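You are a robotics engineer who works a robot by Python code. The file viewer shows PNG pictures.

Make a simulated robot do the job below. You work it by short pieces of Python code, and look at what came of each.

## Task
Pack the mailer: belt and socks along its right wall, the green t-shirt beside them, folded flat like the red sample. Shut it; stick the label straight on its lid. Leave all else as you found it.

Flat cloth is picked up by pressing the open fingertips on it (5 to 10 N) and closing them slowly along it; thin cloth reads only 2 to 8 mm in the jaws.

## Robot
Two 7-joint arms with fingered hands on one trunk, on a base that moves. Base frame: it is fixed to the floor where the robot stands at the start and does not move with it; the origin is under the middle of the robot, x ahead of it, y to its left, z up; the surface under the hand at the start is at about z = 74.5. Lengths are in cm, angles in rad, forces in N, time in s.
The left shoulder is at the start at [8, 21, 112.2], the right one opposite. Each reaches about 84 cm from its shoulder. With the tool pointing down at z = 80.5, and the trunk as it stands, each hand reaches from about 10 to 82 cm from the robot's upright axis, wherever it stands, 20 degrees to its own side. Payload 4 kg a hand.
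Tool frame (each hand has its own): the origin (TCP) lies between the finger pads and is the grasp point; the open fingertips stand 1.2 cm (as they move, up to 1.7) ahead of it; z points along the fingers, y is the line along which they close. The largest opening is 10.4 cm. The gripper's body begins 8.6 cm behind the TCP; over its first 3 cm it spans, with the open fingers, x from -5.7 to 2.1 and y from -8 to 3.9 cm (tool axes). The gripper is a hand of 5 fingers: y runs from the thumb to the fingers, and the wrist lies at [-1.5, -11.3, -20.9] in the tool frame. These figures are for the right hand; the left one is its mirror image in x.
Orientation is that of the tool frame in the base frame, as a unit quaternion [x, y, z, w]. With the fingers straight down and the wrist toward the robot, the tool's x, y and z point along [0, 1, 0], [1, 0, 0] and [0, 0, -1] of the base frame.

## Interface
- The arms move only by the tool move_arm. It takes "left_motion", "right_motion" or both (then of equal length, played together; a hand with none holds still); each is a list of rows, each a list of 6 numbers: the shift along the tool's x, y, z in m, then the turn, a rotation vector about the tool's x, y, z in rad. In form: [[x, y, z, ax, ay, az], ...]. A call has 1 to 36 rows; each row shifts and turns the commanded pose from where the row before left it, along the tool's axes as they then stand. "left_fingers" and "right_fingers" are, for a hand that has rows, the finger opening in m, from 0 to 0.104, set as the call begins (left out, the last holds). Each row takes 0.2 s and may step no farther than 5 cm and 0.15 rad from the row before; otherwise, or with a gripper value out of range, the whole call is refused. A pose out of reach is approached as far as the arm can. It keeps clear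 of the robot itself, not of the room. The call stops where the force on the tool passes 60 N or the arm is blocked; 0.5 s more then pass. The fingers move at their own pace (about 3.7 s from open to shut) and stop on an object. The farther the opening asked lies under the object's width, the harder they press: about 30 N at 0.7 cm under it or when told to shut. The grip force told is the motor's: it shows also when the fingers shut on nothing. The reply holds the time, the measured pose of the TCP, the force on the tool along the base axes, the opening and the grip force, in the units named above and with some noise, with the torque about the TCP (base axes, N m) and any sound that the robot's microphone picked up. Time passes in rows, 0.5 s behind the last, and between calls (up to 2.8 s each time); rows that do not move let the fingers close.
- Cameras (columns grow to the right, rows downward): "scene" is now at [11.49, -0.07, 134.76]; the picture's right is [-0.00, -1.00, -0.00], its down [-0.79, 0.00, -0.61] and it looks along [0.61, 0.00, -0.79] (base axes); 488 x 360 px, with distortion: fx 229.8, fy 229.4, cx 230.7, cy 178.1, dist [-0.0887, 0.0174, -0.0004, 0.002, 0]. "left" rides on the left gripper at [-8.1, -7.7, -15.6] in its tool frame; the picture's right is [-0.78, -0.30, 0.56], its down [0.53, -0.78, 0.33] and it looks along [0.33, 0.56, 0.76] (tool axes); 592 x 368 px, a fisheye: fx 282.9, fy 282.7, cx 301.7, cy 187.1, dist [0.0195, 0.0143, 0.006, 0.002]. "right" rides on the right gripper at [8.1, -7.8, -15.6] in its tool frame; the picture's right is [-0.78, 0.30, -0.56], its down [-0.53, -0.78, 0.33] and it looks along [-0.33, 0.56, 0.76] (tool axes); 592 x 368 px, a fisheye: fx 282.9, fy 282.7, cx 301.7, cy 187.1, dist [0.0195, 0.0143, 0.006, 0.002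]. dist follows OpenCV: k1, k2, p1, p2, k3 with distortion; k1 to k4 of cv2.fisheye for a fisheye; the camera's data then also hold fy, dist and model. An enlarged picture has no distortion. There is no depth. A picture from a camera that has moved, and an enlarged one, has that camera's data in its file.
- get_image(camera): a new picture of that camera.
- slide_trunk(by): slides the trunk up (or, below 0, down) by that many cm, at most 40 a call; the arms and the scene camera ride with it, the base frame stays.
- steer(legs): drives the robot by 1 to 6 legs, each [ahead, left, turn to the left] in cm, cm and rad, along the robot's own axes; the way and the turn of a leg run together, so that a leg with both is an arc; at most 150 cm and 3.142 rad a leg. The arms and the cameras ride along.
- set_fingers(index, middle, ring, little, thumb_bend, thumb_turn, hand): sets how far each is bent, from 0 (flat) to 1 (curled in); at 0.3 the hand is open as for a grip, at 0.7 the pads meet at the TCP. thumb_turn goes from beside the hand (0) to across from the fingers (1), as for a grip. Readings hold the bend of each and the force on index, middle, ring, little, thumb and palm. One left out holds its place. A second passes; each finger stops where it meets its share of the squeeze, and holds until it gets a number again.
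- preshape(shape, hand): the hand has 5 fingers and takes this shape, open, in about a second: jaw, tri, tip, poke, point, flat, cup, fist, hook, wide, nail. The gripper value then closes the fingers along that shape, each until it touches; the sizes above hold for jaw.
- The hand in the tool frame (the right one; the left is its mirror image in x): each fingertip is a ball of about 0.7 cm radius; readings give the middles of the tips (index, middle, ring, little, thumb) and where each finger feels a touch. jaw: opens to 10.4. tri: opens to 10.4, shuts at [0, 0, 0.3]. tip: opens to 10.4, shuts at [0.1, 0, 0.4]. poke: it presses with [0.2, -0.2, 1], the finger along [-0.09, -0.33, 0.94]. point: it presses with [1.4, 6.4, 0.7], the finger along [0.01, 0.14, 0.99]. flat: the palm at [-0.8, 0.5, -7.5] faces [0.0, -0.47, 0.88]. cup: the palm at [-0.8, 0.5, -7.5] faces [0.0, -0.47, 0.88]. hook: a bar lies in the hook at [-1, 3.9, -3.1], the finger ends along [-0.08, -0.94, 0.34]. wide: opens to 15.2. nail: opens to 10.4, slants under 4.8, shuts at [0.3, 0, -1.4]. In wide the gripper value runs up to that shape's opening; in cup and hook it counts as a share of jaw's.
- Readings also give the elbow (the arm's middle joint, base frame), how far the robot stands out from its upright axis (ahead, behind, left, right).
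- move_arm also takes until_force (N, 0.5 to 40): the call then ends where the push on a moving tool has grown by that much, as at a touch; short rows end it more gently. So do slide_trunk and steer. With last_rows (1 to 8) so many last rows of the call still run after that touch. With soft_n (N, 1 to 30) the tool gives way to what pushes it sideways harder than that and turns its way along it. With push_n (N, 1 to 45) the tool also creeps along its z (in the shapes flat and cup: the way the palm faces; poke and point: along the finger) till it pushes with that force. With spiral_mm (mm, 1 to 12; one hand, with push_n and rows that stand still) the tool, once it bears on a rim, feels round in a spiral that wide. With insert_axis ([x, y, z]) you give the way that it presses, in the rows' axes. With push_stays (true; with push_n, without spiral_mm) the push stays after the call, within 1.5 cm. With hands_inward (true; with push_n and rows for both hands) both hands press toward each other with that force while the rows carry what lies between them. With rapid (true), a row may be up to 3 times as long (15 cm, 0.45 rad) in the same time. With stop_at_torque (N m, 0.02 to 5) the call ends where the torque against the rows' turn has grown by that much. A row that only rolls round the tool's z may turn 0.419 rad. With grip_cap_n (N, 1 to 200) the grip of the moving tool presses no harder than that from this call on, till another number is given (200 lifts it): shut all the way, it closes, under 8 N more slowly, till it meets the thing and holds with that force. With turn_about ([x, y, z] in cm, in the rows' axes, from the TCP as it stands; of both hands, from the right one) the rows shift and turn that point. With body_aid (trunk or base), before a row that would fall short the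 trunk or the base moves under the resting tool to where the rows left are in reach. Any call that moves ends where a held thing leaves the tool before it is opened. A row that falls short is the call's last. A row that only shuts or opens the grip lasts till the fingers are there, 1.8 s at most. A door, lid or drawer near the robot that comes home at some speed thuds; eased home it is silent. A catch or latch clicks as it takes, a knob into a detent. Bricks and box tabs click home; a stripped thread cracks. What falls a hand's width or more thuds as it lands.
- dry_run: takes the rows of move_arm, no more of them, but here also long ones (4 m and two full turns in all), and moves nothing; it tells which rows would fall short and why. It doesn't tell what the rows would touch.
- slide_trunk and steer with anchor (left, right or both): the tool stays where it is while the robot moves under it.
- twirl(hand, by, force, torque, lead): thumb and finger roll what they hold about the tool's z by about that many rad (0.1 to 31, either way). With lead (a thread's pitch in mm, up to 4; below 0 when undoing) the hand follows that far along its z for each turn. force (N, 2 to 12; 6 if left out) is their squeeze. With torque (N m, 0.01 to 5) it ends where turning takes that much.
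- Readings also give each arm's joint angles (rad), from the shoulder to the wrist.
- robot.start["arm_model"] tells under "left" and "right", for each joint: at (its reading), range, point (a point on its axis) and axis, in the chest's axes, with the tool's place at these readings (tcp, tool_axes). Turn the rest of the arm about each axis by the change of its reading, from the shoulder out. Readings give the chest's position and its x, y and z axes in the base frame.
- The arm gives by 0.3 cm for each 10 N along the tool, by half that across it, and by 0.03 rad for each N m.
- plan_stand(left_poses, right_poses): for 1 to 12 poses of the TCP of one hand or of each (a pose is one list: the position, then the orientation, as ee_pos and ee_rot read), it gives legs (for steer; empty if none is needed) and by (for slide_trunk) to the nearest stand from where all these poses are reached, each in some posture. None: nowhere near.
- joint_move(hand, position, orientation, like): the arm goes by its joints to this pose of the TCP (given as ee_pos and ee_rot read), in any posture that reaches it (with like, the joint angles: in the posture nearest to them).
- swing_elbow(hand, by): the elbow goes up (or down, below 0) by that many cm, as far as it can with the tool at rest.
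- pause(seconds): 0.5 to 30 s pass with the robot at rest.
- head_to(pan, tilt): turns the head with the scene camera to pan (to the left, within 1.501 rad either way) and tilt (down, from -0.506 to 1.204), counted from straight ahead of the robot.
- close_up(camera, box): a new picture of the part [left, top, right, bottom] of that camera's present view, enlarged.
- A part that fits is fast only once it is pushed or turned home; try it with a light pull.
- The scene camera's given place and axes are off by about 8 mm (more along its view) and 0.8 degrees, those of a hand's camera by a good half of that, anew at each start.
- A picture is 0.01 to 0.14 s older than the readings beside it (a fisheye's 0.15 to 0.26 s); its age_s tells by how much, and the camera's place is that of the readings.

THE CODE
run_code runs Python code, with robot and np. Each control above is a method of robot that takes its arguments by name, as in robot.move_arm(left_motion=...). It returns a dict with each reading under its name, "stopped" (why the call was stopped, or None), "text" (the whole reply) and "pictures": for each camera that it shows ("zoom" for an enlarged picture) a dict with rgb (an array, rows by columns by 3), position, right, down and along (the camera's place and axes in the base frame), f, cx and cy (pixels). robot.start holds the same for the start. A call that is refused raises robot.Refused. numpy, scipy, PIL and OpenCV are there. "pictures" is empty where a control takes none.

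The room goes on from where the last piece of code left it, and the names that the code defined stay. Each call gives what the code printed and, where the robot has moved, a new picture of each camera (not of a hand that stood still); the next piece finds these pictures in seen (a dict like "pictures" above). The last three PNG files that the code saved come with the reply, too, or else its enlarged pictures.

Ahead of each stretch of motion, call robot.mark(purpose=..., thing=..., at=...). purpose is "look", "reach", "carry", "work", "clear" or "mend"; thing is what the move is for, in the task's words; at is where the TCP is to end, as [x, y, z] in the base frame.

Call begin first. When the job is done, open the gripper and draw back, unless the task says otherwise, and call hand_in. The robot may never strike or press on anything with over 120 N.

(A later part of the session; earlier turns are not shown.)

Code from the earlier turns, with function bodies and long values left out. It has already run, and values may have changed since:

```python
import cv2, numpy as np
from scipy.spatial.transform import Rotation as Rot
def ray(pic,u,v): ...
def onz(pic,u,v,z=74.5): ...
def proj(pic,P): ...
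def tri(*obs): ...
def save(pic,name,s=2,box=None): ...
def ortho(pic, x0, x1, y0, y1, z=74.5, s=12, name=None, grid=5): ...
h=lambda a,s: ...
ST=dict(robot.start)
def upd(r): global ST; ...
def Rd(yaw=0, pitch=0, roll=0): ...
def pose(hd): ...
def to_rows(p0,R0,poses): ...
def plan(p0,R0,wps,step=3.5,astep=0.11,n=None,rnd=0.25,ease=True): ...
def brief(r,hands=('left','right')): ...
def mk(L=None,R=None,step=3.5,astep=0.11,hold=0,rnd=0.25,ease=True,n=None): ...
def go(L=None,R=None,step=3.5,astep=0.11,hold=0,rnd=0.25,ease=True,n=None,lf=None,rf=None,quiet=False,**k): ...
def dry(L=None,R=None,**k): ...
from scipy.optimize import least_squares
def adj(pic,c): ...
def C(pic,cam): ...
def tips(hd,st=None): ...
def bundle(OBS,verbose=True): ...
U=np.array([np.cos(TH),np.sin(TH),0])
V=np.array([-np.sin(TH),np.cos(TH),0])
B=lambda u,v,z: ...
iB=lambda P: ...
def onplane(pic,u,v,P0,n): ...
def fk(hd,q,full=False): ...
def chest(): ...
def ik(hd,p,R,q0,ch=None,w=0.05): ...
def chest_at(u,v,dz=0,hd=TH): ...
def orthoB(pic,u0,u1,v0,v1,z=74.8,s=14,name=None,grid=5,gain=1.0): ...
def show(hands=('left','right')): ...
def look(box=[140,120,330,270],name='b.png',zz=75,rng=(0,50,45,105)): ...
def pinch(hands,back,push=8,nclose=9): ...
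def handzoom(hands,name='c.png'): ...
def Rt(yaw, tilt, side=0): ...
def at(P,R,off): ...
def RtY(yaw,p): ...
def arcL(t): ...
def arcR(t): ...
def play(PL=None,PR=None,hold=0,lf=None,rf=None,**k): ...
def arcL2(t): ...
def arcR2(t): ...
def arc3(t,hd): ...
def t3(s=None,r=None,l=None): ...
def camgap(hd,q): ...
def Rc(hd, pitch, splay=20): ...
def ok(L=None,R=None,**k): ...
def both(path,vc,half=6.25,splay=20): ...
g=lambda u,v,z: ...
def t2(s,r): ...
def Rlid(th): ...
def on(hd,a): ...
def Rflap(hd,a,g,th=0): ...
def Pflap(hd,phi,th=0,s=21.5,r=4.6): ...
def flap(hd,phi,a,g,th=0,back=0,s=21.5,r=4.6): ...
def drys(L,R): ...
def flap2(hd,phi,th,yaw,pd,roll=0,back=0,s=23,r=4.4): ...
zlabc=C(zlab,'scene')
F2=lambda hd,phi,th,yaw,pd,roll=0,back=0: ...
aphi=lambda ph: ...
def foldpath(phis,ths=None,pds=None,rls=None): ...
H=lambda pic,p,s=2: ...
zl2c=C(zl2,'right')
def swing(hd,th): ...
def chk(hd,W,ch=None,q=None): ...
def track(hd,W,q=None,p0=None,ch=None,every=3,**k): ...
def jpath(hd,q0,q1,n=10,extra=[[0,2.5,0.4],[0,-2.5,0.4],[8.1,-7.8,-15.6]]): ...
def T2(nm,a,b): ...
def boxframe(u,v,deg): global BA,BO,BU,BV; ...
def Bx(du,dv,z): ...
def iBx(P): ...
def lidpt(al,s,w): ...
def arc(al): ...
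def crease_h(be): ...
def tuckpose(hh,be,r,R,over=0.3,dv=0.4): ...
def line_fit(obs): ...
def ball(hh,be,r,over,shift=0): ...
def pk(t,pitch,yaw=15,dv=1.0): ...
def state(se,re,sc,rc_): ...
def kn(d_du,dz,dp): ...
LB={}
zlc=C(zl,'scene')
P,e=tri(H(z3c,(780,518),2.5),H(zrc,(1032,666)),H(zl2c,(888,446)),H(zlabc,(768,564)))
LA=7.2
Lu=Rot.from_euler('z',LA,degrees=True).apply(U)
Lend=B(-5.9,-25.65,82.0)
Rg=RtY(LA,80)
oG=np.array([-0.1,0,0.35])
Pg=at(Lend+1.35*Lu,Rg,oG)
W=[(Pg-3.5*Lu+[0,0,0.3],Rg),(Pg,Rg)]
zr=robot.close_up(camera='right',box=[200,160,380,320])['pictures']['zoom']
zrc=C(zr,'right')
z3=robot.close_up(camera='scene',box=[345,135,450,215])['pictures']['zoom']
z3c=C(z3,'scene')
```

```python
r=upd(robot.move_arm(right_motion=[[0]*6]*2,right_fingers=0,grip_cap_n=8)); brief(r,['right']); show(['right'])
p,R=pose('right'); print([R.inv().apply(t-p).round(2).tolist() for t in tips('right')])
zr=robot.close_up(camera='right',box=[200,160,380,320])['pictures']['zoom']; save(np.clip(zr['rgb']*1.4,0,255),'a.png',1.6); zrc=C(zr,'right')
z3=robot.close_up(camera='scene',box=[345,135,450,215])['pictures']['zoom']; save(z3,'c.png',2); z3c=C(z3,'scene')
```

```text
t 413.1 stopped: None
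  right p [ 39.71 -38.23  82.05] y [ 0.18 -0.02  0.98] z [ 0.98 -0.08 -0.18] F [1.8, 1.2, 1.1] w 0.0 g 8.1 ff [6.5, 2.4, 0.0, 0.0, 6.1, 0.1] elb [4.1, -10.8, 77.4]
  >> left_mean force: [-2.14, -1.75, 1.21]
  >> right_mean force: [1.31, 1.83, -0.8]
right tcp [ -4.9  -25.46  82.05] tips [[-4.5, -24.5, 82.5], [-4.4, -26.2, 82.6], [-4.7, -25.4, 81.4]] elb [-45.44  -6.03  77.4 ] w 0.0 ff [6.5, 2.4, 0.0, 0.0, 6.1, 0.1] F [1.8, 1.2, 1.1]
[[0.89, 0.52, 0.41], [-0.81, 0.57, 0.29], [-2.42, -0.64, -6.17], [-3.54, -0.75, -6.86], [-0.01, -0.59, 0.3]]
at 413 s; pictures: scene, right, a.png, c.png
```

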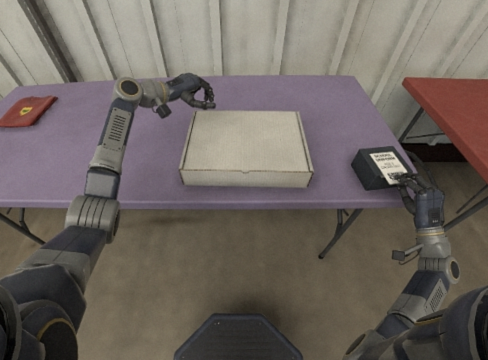

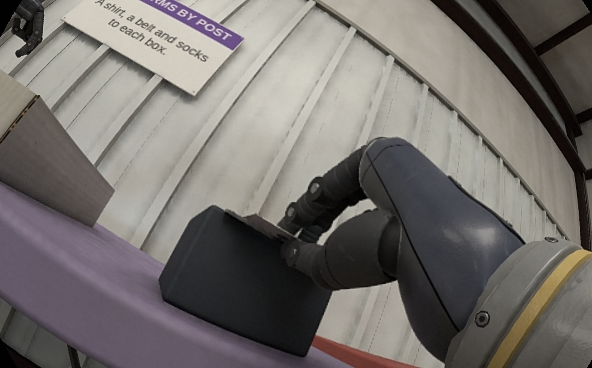

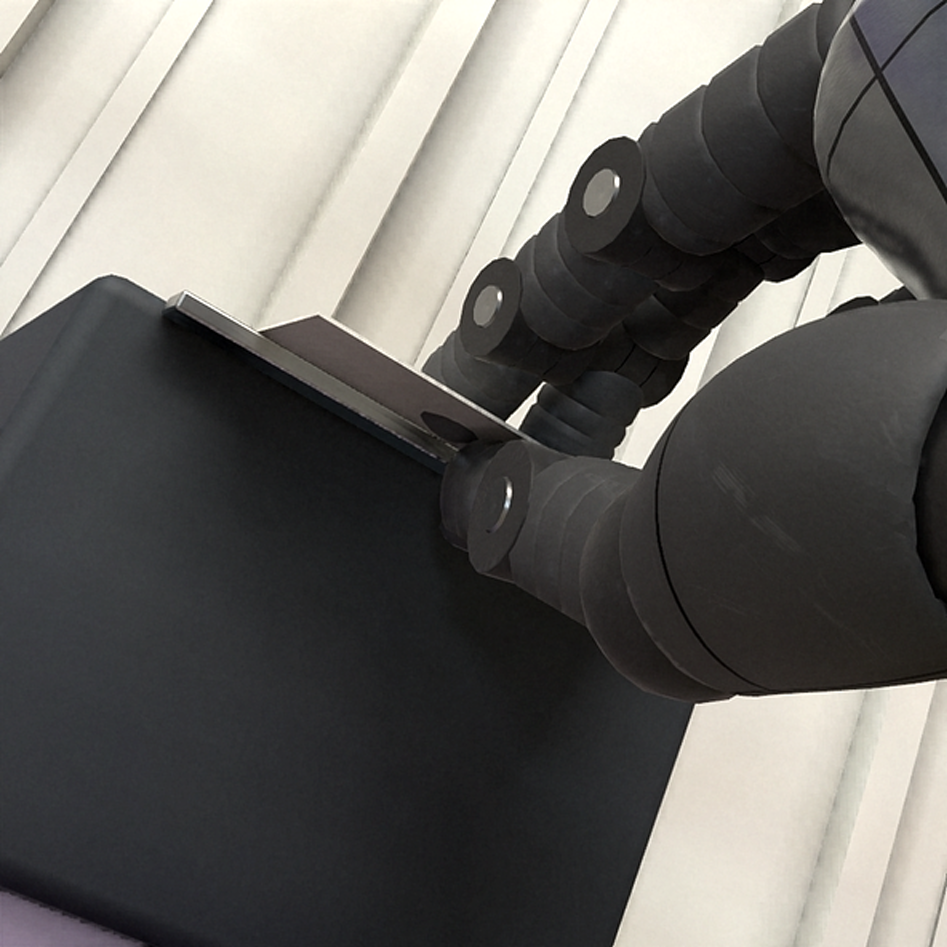

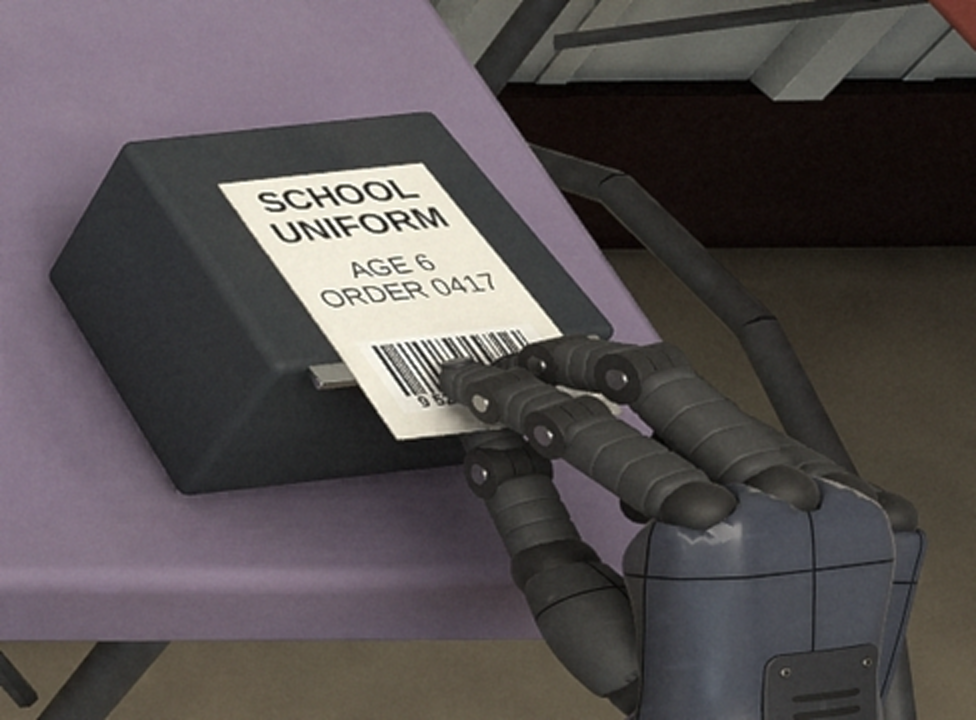

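```python
p,R=pose('right')
W=[(p-0.15*Lu+[0,0,0.5],R),(p-0.8*Lu+[0,0,2.5],R)]
robot.mark(purpose='work',thing='the label',at=W[-1][0].tolist())
r=go(R=W,step=0.35,until_force=12); show(['right'])
zr=robot.close_up(camera='right',box=[200,160,380,320])['pictures']['zoom']; save(np.clip(zr['rgb']*1.4,0,255),'a.png',1.6); zrc=C(zr,'right')
z3=robot.close_up(camera='scene',box=[345,135,450,215])['pictures']['zoom']; save(z3,'c.png',2); z3c=C(z3,'scene')
```

```text
t 415.2 stopped: None
  right p [ 38.89 -38.17  84.52] y [ 0.18 -0.02  0.98] z [ 0.98 -0.08 -0.18] F [4.0, 0.0, -4.5] w 0.0 g 8.0 ff [4.1, 2.9, 0.0, 0.1, 7.1, 0.0] elb [4.0, -10.2, 77.3]
right tcp [ -5.72 -25.57  84.52] tips [[-5.3, -24.6, 84.8], [-5.2, -26.4, 85.1], [-5.5, -25.6, 83.9]] elb [-45.66  -5.46  77.3 ] w 0.0 ff [4.1, 2.9, 0.0, 0.1, 7.1, 0.0] F [4.0, 0.0, -4.5]
at 415 s; pictures: scene, right, a.png, c.png
```

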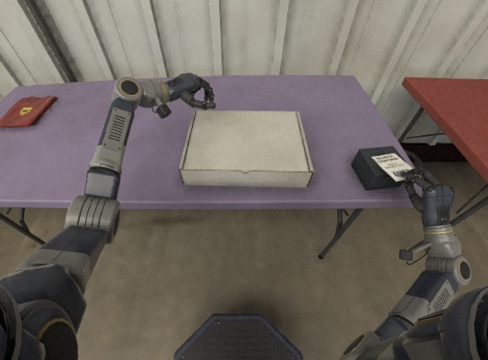

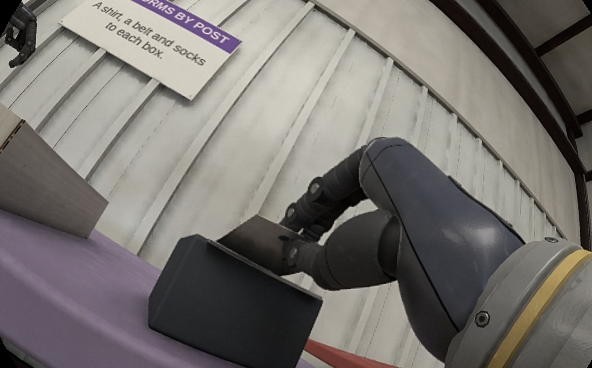

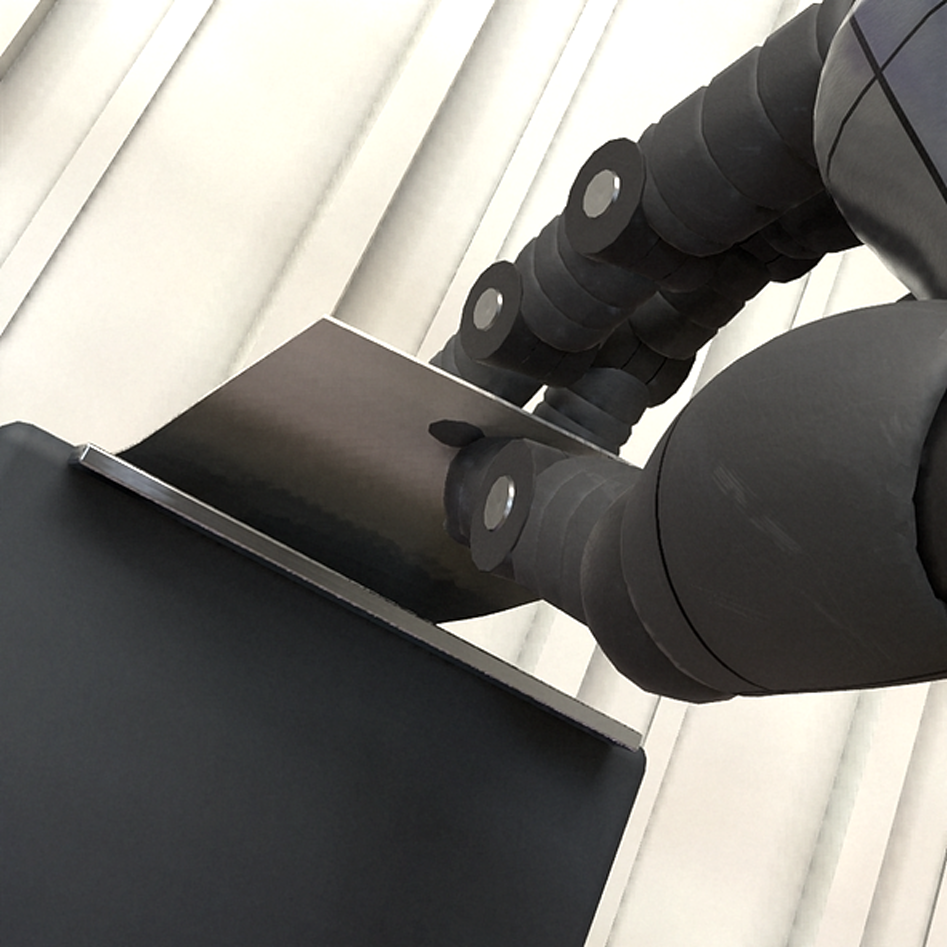

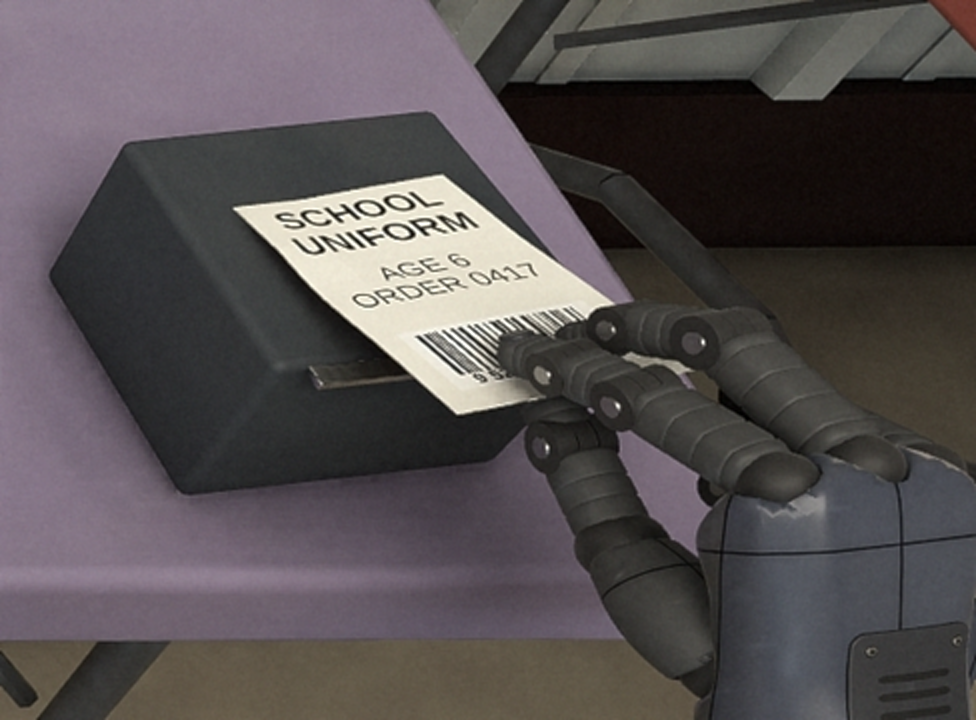

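```python
boxframe(-1.19,17.085,-1.7)
p,R=pose('right')
Rc_=RtY(-1.7,72)
hover=(Bx(9.0,0,93.5),Rc_)
W=[(p+[0,0,5],R),(B(-3,-17,93),RtY(5,77)),(B(5,8,94),RtY(0,73)),hover]
robot.mark(purpose='carry',thing='the label',at=Bx(9.5,0,83.5).tolist())
print(drys(None,W+[(Bx(9.5,0,83.5),RtY(-1.7,55))])[:200])
if ok(R=W,step=2.6):
    r=go(R=W,step=2.6,quiet=True); print(r['stopped']); show(); print(ST['right_joint angles'])
    r=upd(robot.preshape(shape='poke',hand='left'))
zl=robot.close_up(camera='scene',box=[195,85,305,175])['pictures']['zoom']; save(zl,'b.png',2.5); zlc=C(zl,'scene')
zr=robot.close_up(camera='right',box=[160,140,380,360])['pictures']['zoom']; save(np.clip(zr['rgb']*1.4,0,255),'a.png',1.6); zrc=C(zr,'right')
```

```text
every row is in reach
right fingertips at the last pose, as now bent (base frame): [[62.3, 1.0, 83.8], [61.9, -0.7, 84.1], [55.5, -0.8, 87.0], [54.6, -1.8, 87.2], [61.4, 0.3, 83.0]]
None
left tcp [19.   29.03 90.97] tips [[19.3, 27.3, 91.6], [20.5, 29.0, 91.5], [8.9, 25.8, 96.5]] elb [-21.72  48.8   90.9 ] w 10.0 ff [0.0, 0.0, 0.0, 0.1, 0.0, 0.1] F [-4.0, -0.7, 1.8]
right tcp [ 7.85 16.73 93.58] tips [[8.4, 17.7, 93.8], [8.3, 15.8, 94.0], [8.0, 16.7, 92.9]] elb [-45.3   21.71  87.7 ] w 0.0 ff [3.9, 3.0, 0.0, 0.0, 6.8, 0.0] F [1.0, 0.6, -2.5]
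[1.677, -0.867, -1.553, 1.606, 1.969, -0.347, -2.817]
at 423 s; pictures: scene, right, left, b.png, a.png
```

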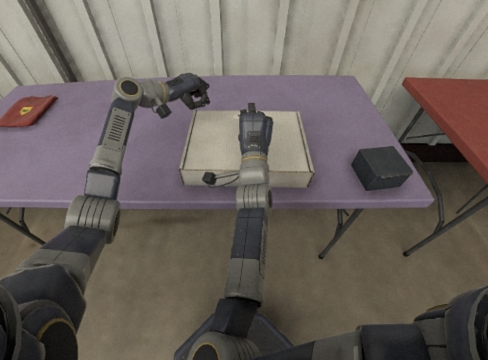

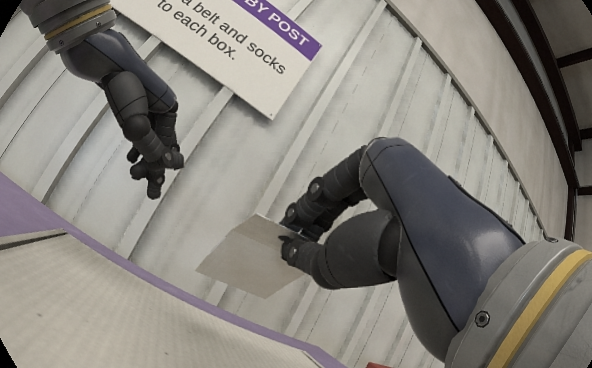

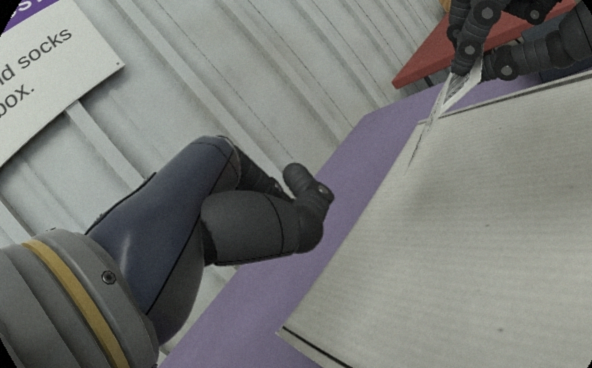

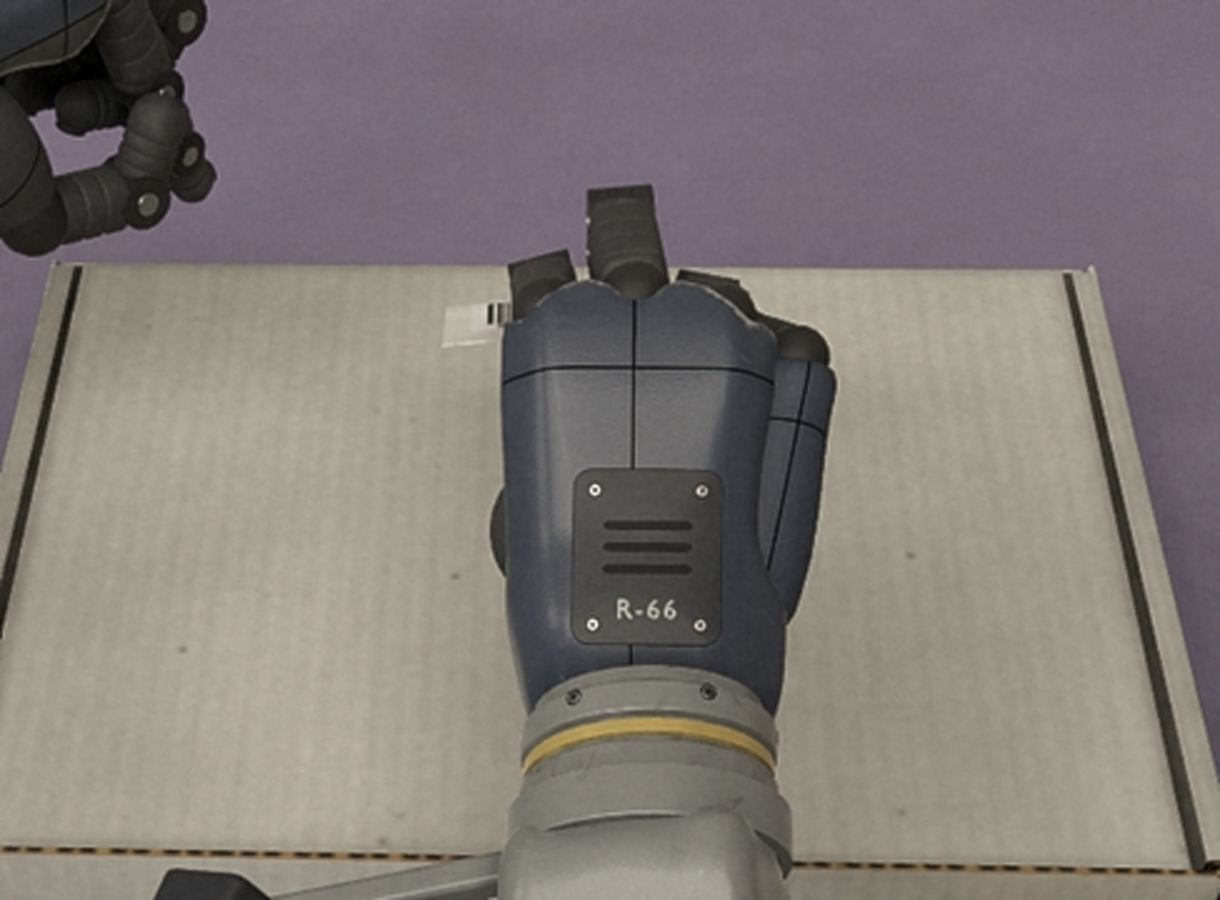

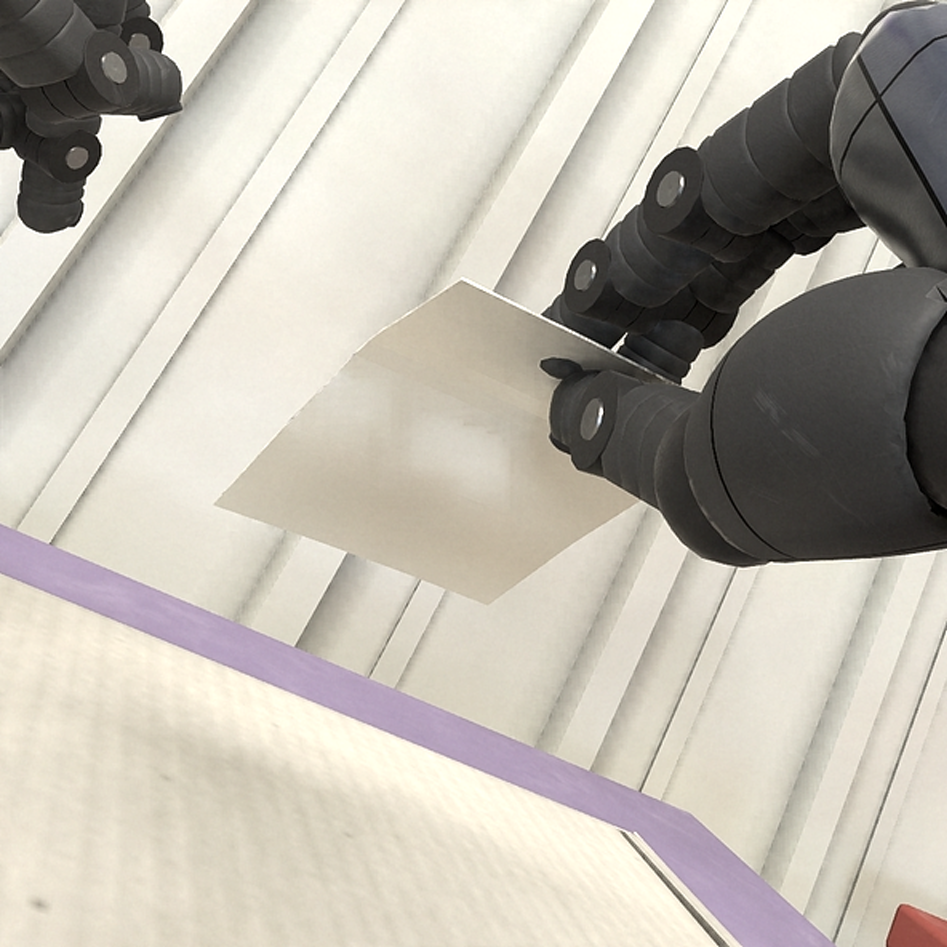

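```python
z2=robot.close_up(camera='left',box=[385,40,505,180])['pictures']['zoom']; save(np.clip(z2['rgb']*1.5,0,255),'c.png',2); z2c=C(z2,'left')
zr=robot.close_up(camera='right',box=[180,190,320,310])['pictures']['zoom']; save(np.clip(zr['rgb']*1.2,0,255),'a.png',2); zrc=C(zr,'right')
print(iBx(z2c['position']),iBx(zrc['position']))
```

```text
[ 3.46 18.65 99.26] [-8.14  8.11 91.13]
at 423 s; pictures: c.png, a.png
```

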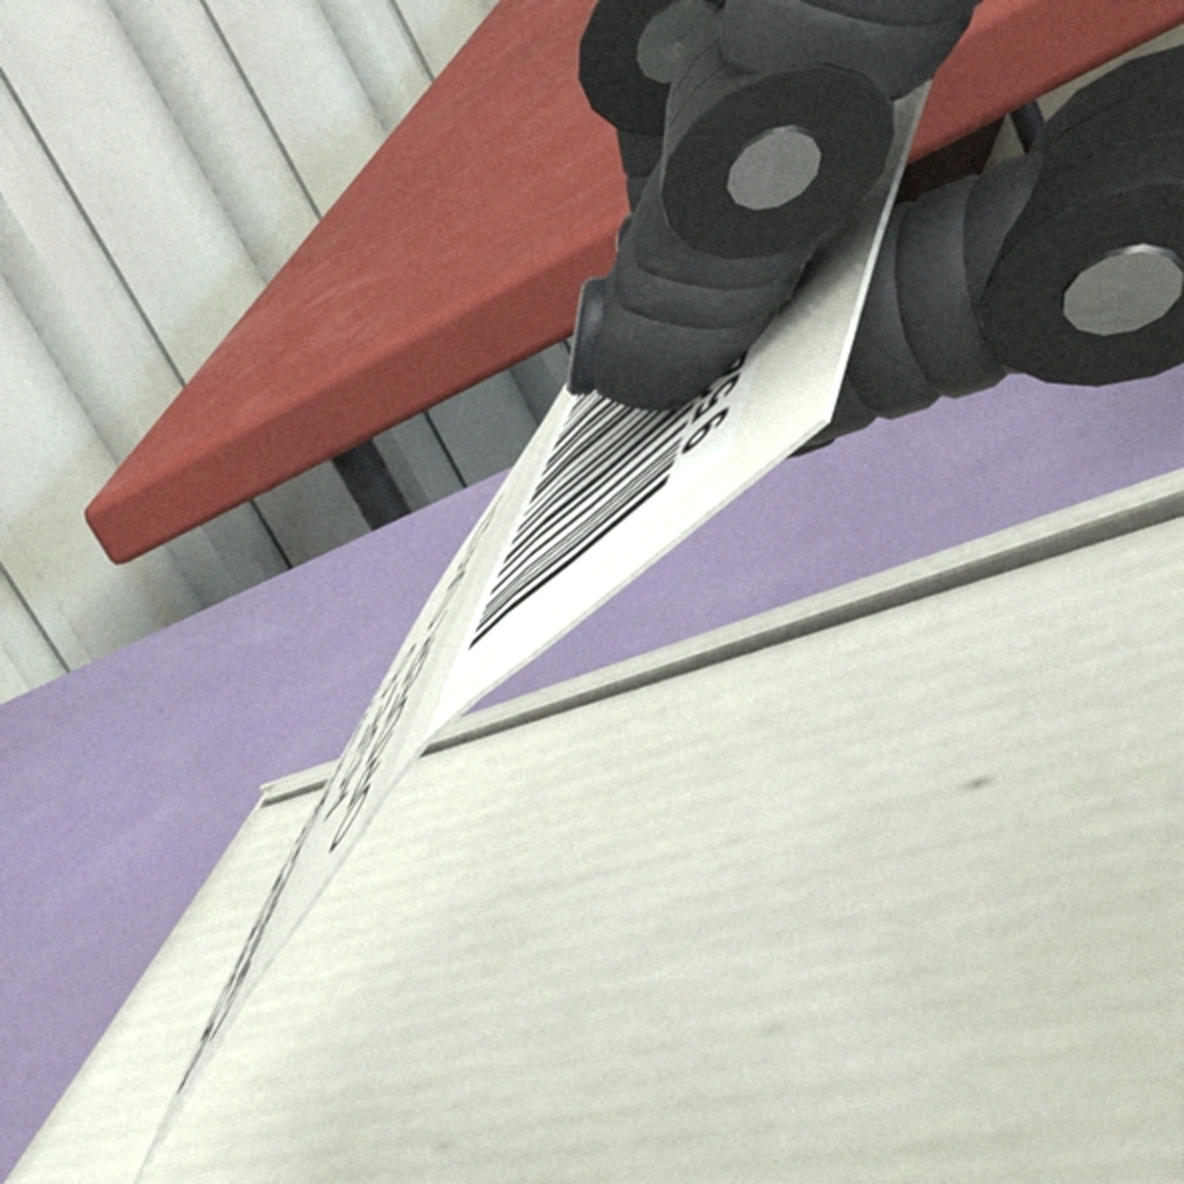

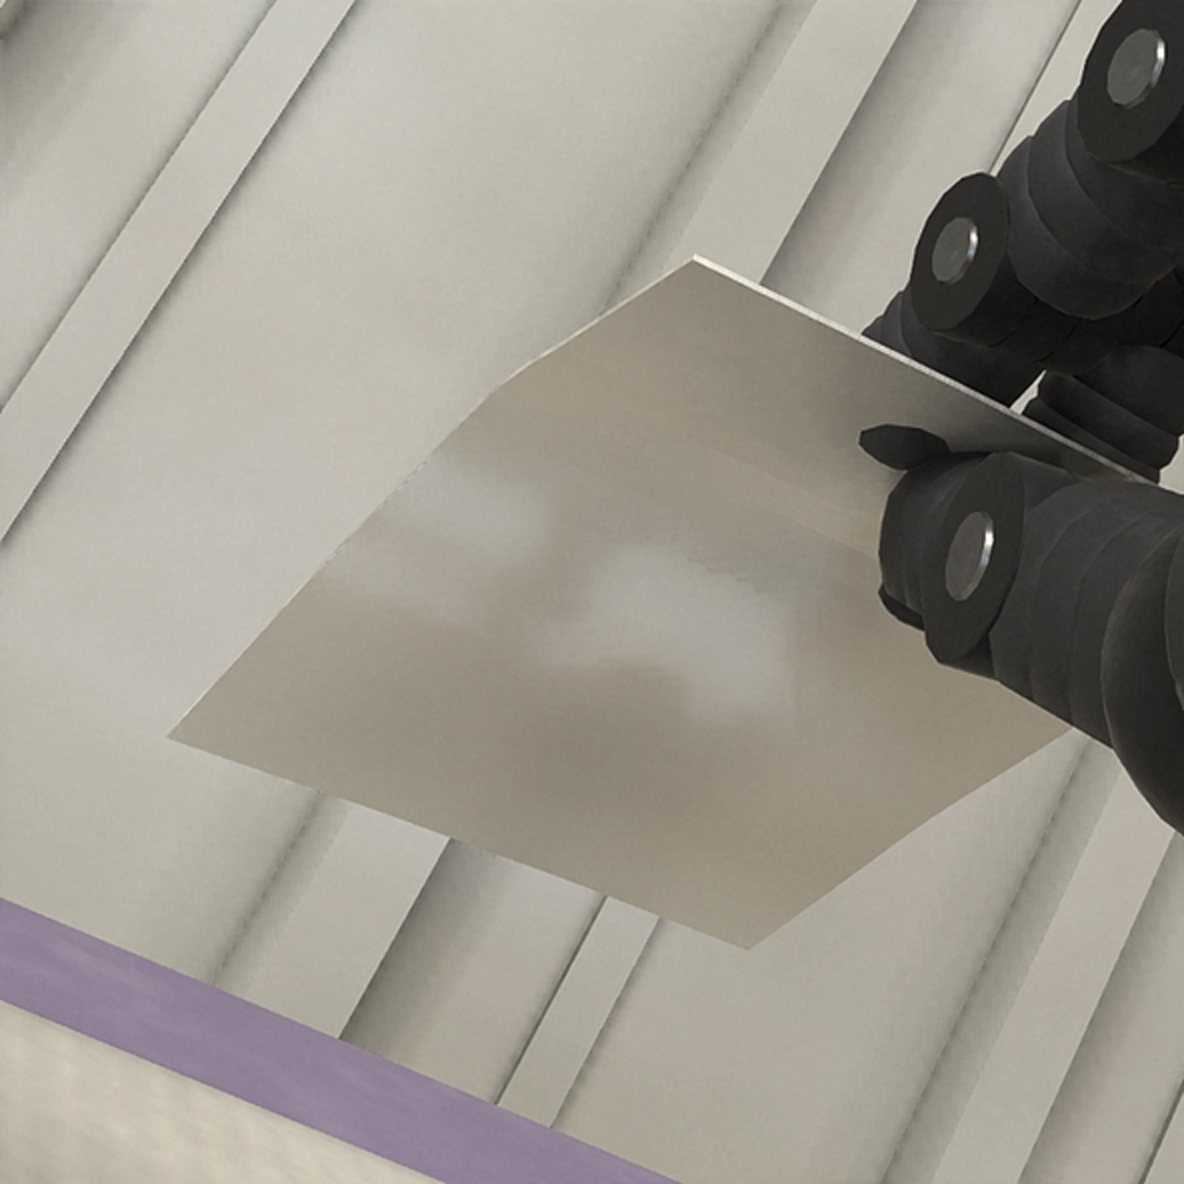

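```python
def lab_pts(x,Wd=7.6,Ln=11.4):
    c=Bx(*x[:3]); Rm=Rot.from_euler('z',-12+BA+x[3],degrees=True)*Rot.from_euler('x',x[4],degrees=True)
    ang=[x[5],x[6],x[7]]; P=[c]
    for a in ang: P.append(P[-1]+Rm.apply([np.cos(np.radians(a)),0,-np.sin(np.radians(a))])*Ln/3)
    w=Rm.apply([0,Wd/2,0]); return [p+w for p in P],[p-w for p in P]
def pj(pic,P): return proj(pic,np.array(P).reshape(-1,3))
def dline(pic,A,B_,px):
    a,b=pj(pic,[A,B_]); d=(b-a)/np.linalg.norm(b-a); e=np.array([h(px[0],2),h(px[1],2)])-a; return e[0]*d[1]-e[1]*d[0]
def res(x):
    L_,R_=lab_pts(x); o=[]
    for pic,P,px,w in [(zrc,L_[0],(694,258),1),(zrc,L_[1],(492,395),.5),(zrc,L_[3],(168,739),1),(zrc,R_[3],(750,949),1),(z2c,L_[0],(830,420),.5),(z2c,L_[1],(440,733),.3)]:
        o+=list(w*(pj(pic,[P])[0]-[h(px[0],2),h(px[1],2)]))
    o+=[dline(zrc,L_[0],R_[0],(1140,478)),dline(zrc,R_[2],R_[3],(900,840)),dline(zrc,L_[2],L_[3],(300,602)),.5*dline(z2c,L_[0],R_[0],(930,80)),.5*dline(z2c,L_[2],L_[3],(150,1155))]
    return np.array(o)
s=least_squares(res,[8,0,94,0,0,20,35,38]); print(s.x.round(2),s.fun.round(1))
L_,R_=lab_pts(s.x); print([iBx(p).tolist() for p in L_],[iBx(p).tolist() for p in R_]); print(iBx(pose('right')[0]))
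p,R=pose('right'); M=R.as_matrix(); print('hand x vs box V',np.degrees(np.arctan2(-M[:,0]@BU,M[:,0]@BV)),np.degrees(np.arcsin(M[2,0])))
```

```text
[ 8.49 -0.21 94.01  1.91 -4.74 23.18 37.   38.34] [-1.6 -0.6  0.9  0.4  1.3  1.2 -0.9 -1.3 -0.3 -3.6 -0.8  1.   1.6  0.1 -0.   0.3 -0.8]
[[8.36, 3.58, 93.7], [11.85, 3.57, 92.21], [14.89, 3.48, 89.93], [17.88, 3.38, 87.58]] [[8.61, -3.99, 94.33], [12.11, -4.0, 92.84], [15.15, -4.09, 90.56], [18.13, -4.19, 88.21]]
[ 9.06 -0.08 93.62]
hand x vs box V -0.3084091908032632 -0.0271718135857965
at 423 s; pictures: none, as the robot has not moved
```

```python
p,R=pose('right')
P,e=tri(H(zrc,(968,555)),H(z2c,(1122,290))); print('thumb IP',R.inv().apply(P-p).round(2),e)
lp=robot.get_image(camera='left')['pictures']['left']; save(np.clip(lp['rgb']*1.5,0,255),'b.png',4,box=[380,0,592,184]); lpc=C(lp,'left')
Lc=Bx(*s.x[:3]); print('near edge in tool',R.inv().apply(Lc-p).round(2))
for pt in (72,65,60,55,50):
    Rn=RtY(-1.7,pt); print(pt,[round(float(Rn.apply(o)[2]-rr),2) for o,rr in(([0,-0.6,0.3],0.7),(R.inv().apply(P-p)*[0,1,1],0.95),([0,-4.3,-4.6],1.4),([0,-6.0,-8],1.8),([0,-8,-10],0))])
```

```text
thumb IP [ 0.75 -1.44 -1.26] [0.04, 0.04]
near edge in tool [-0.14  0.2  -0.66]
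72 [-1.36, -1.93, -4.07, -5.03, -4.52]
65 [-1.37, -1.72, -3.35, -3.86, -3.02]
60 [-1.37, -1.57, -2.82, -3.0, -1.93]
55 [-1.36, -1.41, -2.28, -2.13, -0.82]
50 [-1.35, -1.24, -1.74, -1.25, 0.3]
at 423 s; pictures: b.png
```

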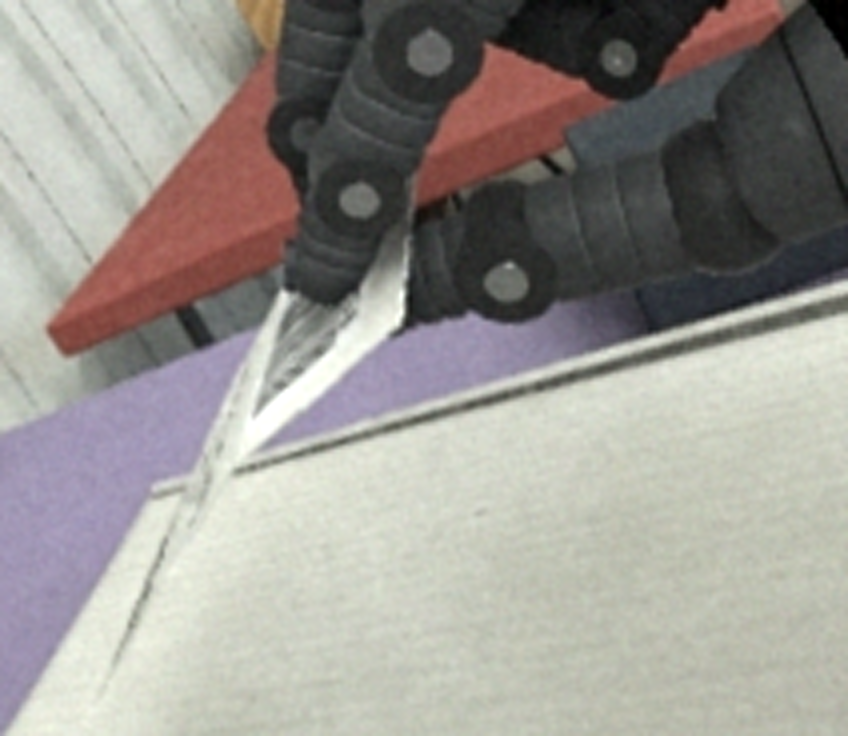

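```python
M=R.as_matrix()
out=[]
for px in ((400,335),(510,322),(620,290),(735,274),(790,245),(845,222)):
    P=onplane(lpc,380+h(px[0],4),h(px[1],4),p+R.apply([0.2,0,0]),M[:,0]); out.append(R.inv().apply(P-p)); print(out[-1].round(2))
for pt in (72,65,60,55):
    Rn=RtY(-1.7,pt); print(pt,[round(float(Rn.apply(o)[2]),2) for o in out])
```

```text
[ 0.2  -1.25  1.02]
[ 0.2  -2.17 -0.65]
[ 0.2  -2.78 -2.44]
[ 0.2  -3.59 -4.04]
[ 0.2  -3.69 -4.97]
[ 0.2  -3.86 -5.81]
72 [-1.5, -1.87, -1.89, -2.17, -1.97, -1.87]
65 [-1.56, -1.69, -1.49, -1.55, -1.25, -1.04]
60 [-1.59, -1.56, -1.19, -1.09, -0.71, -0.44]
55 [-1.6, -1.41, -0.88, -0.63, -0.17, 0.17]
at 423 s; pictures: none, as the robot has not moved
```

```python
def Rlab(pt,roll=5.1,yaw=0):
    Rn=RtY(-1.7+yaw,pt); ax=Rn.apply([0,-np.sin(np.radians(5)),np.cos(np.radians(5))])
    return Rot.from_rotvec(ax*np.radians(roll))*Rn
W=[(Bx(10.8,0.1,88.1),Rlab(72))]
W2=[(Bx(10.75,0.1,87.3),Rlab(72)),(Bx(10.1,0.1,86.4),Rlab(69)),(Bx(9.7,0.1,85.5),Rlab(66)),(Bx(9.5,0.1,84.5),Rlab(63)),(Bx(9.45,0.1,83.7),Rlab(60))]
print(drys(None,W+W2+[(Bx(5,0.1,84.5),Rlab(60))])[:200])
if ok(R=W,step=1.2):
    r=go(R=W,step=1.2,quiet=True); print(r['stopped']); show(['right']); print(ST['right_joint angles'])
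z2=robot.close_up(camera='left',box=[360,90,530,260])['pictures']['zoom']; save(np.clip(z2['rgb']*1.5,0,255),'c.png',2); z2c=C(z2,'left')
zr=robot.close_up(camera='right',box=[180,190,320,310])['pictures']['zoom']; save(np.clip(zr['rgb']*1.2,0,255),'a.png',2); zrc=C(zr,'right')
```

```text
every row is in reach
right fingertips at the last pose, as now bent (base frame): [[57.9, 2.2, 84.9], [57.3, 0.5, 84.9], [50.6, 0.6, 87.3], [49.8, -0.4, 87.4], [57.0, 1.6, 83.9]]
None
right tcp [ 9.57 16.81 88.13] tips [[10.2, 17.6, 88.6], [10.0, 15.8, 88.5], [9.7, 16.8, 87.5]] elb [-42.95  23.13  89.7 ] w 0.0 ff [4.1, 3.4, 0.1, 0.0, 6.9, 0.0] F [2.5, 1.5, -2.6]
[1.765, -0.941, -1.403, 1.401, 2.07, -0.571, -2.939]
at 424 s; pictures: scene, right, c.png, a.png
```

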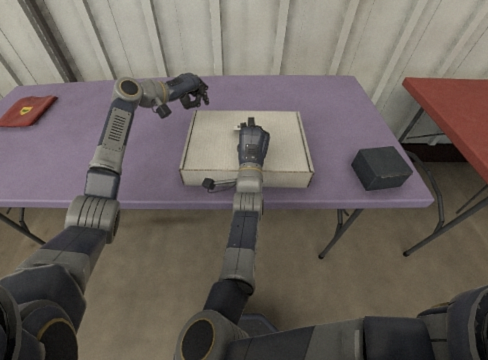

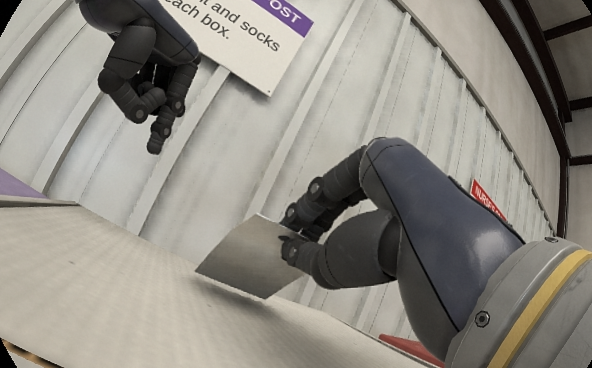

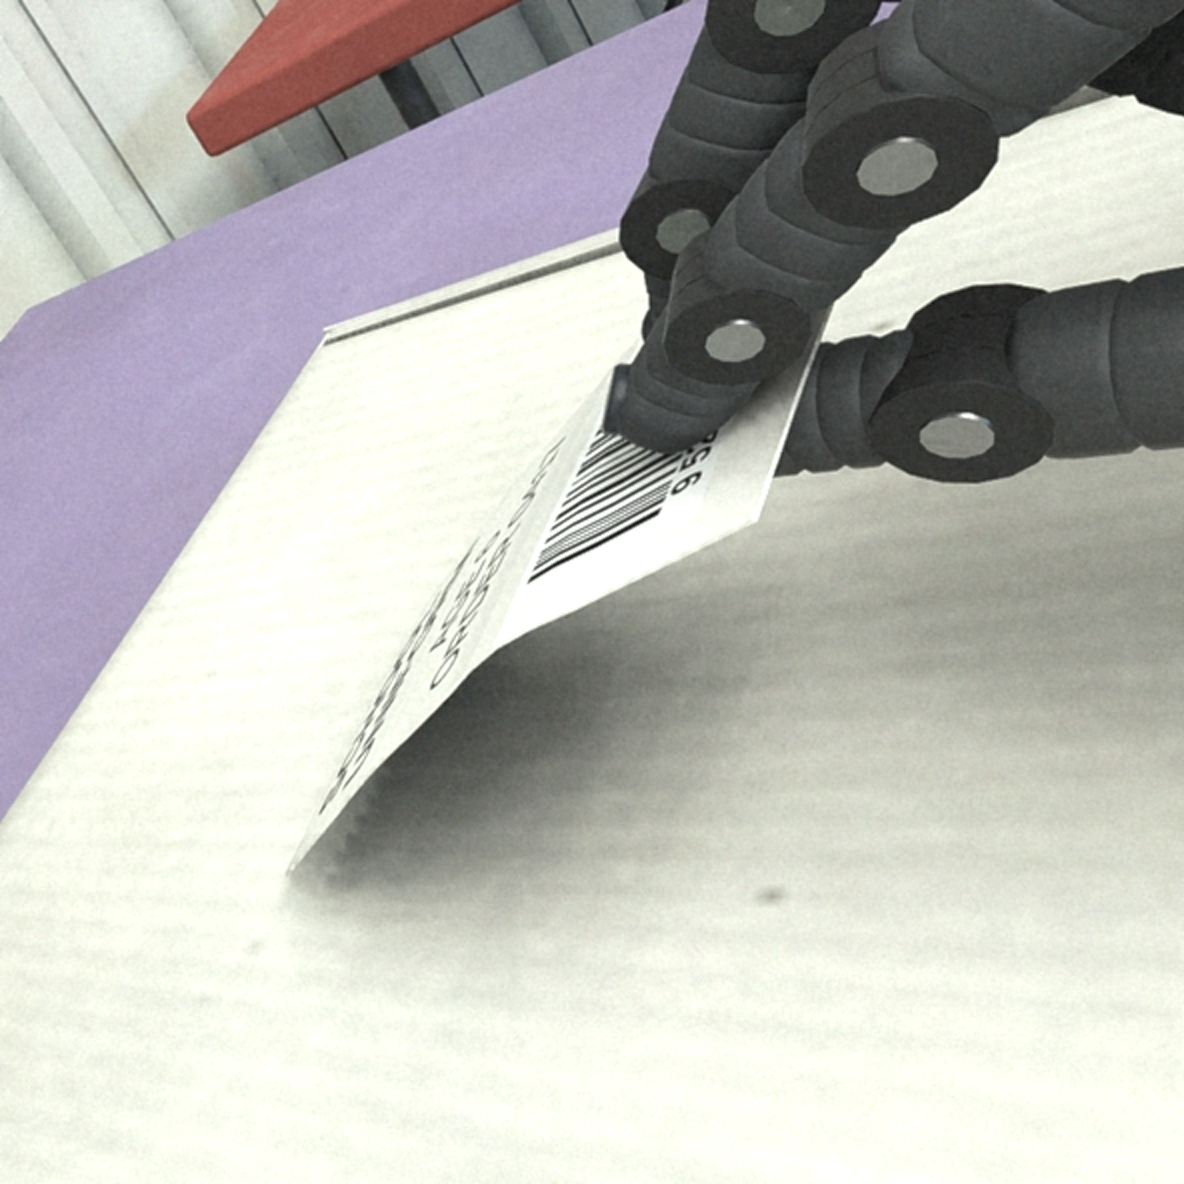

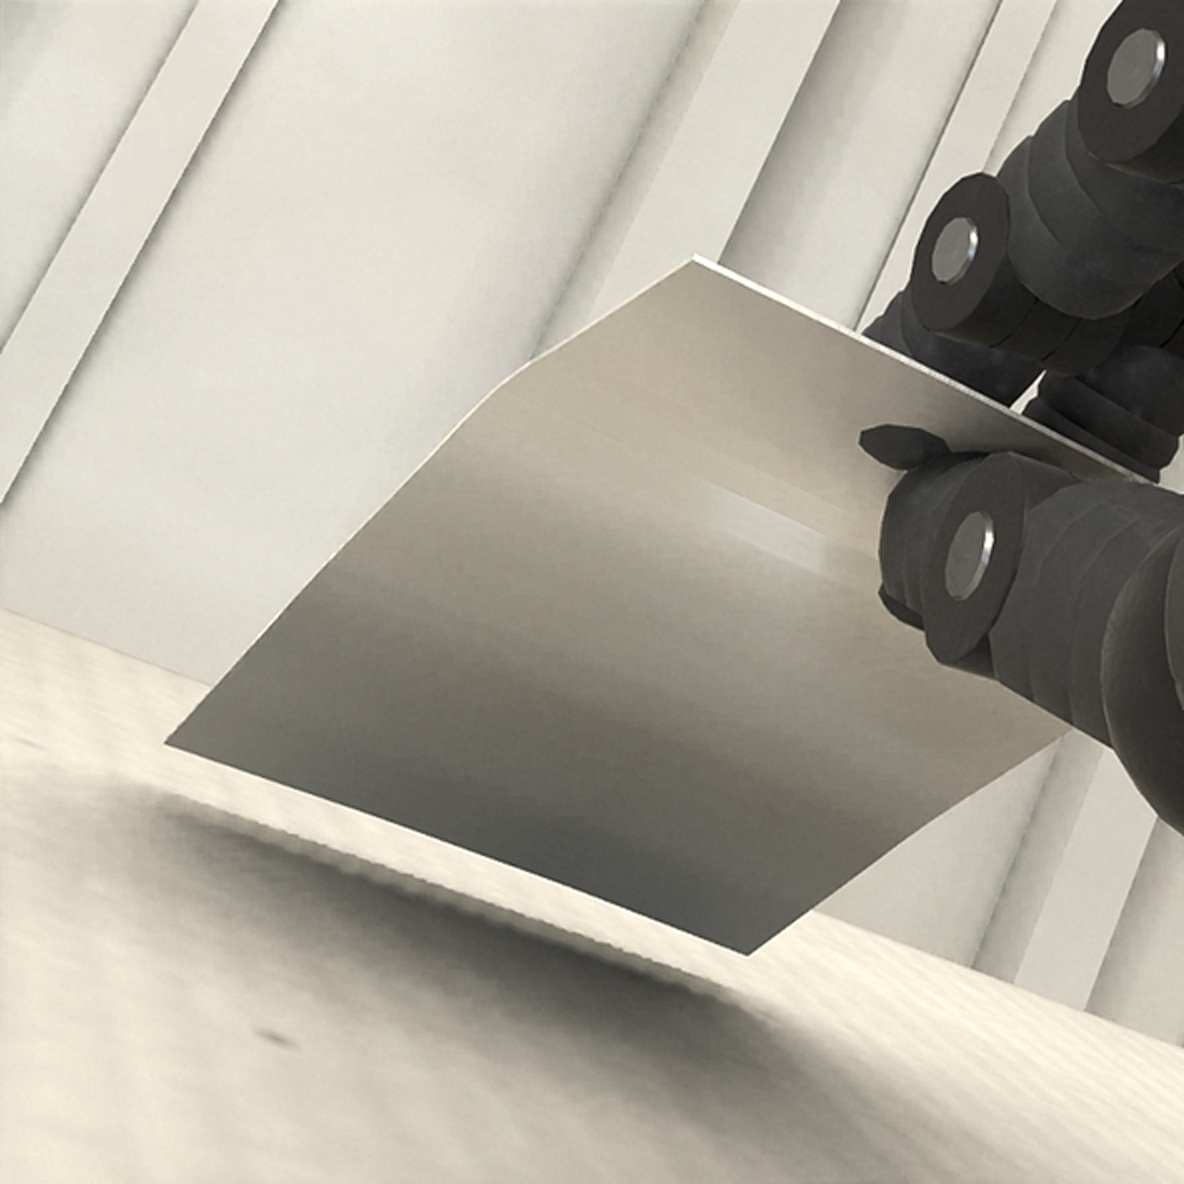

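```python
A,e1=tri(H(zrc,(694,258)),H(z2c,(759,520))); Bq,e2=tri(H(zrc,(165,743)),H(z2c,(288,876))); K,e3=tri(H(zrc,(492,395)),H(z2c,(494,649)))
print(iBx(A),e1,iBx(K),e3,iBx(Bq),e2); d=iBx(Bq)-iBx(A); print('left edge heading',np.degrees(np.arctan2(d[1],d[0])))
a=iBx(onz(*H(z2c,(327,342)),81.85)); b=iBx(onz(*H(z2c,(0,822)),81.85)); print('hinge',a,b,np.degrees(np.arctan2(-(b-a)[0],(b-a)[1])))
a=iBx(onz(*H(z2c,(327,329)),81.8)); b=iBx(onz(*H(z2c,(1090,88)),81.8)); print('right wall',a,b,np.degrees(np.arctan2((a-b)[1],(a-b)[0])))
a=iBx(onz(*H(z2c,(759,520)),A[2])); b=iBx(onz(*H(z2c,(830,310)),A[2])); print('near edge',a,b,np.degrees(np.arctan2(-(a-b)[0],(a-b)[1])))
```

```text
[10.09  3.7  88.48] [0.02, 0.02] [13.68  3.72 87.02] [0.03, 0.03] [19.41  3.83 82.37] [0.03, 0.03]
left edge heading 0.79913823333854
hinge [ 28.15 -18.26  81.85] [28.53  1.84 81.85] -1.0830747676788692
right wall [ 28.59 -19.27  81.8 ] [ 11.1  -18.46  81.8 ] -2.6515977133352595
near edge [10.09  3.73 88.48] [10.19 -0.47 88.48] 1.3639275316029138
at 424 s; pictures: none, as the robot has not moved
```

```python
W2=[(Bx(10.7,0.25,87.5),Rlab(72,yaw=-1.2)),(Bx(10.0,0.25,86.4),Rlab(69,yaw=-1.2)),(Bx(9.6,0.25,85.5),Rlab(66,yaw=-1.2)),(Bx(9.4,0.25,84.5),Rlab(63,yaw=-1.2)),(Bx(9.35,0.25,83.75),Rlab(60,yaw=-1.2))]
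if ok(R=W2,step=0.5,astep=0.04):
    r=go(R=W2,step=0.5,astep=0.04,quiet=True,until_force=8); print(r['stopped']); show(['right']); print(ST['right_joint angles'],iBx(pose('right')[0]))
z2=robot.close_up(camera='left',box=[360,110,540,290])['pictures']['zoom']; save(np.clip(z2['rgb']*1.3,0,255),'c.png',2); z2c=C(z2,'left')
zl=robot.close_up(camera='scene',box=[195,90,305,180])['pictures']['zoom']; save(zl,'b.png',2.5); zlc=C(zl,'scene')
orthoB(z2c,0,28,3,31,z=81.75,s=28,name='a.png',gain=1.2,grid=2)
```

```text
None
right tcp [ 8.17 17.11 83.73] tips [[8.9, 17.9, 84.0], [8.7, 16.1, 84.0], [8.1, 17.2, 83.1]] elb [-44.68  24.09  90.9 ] w 0.0 ff [4.0, 3.3, 0.0, 0.0, 6.8, 0.1] F [1.9, 1.1, -3.0]
[1.691, -0.988, -1.342, 1.461, 2.035, -0.374, -2.96] [ 9.36  0.31 83.73]
at 427 s; pictures: scene, right, c.png, b.png, a.png
```

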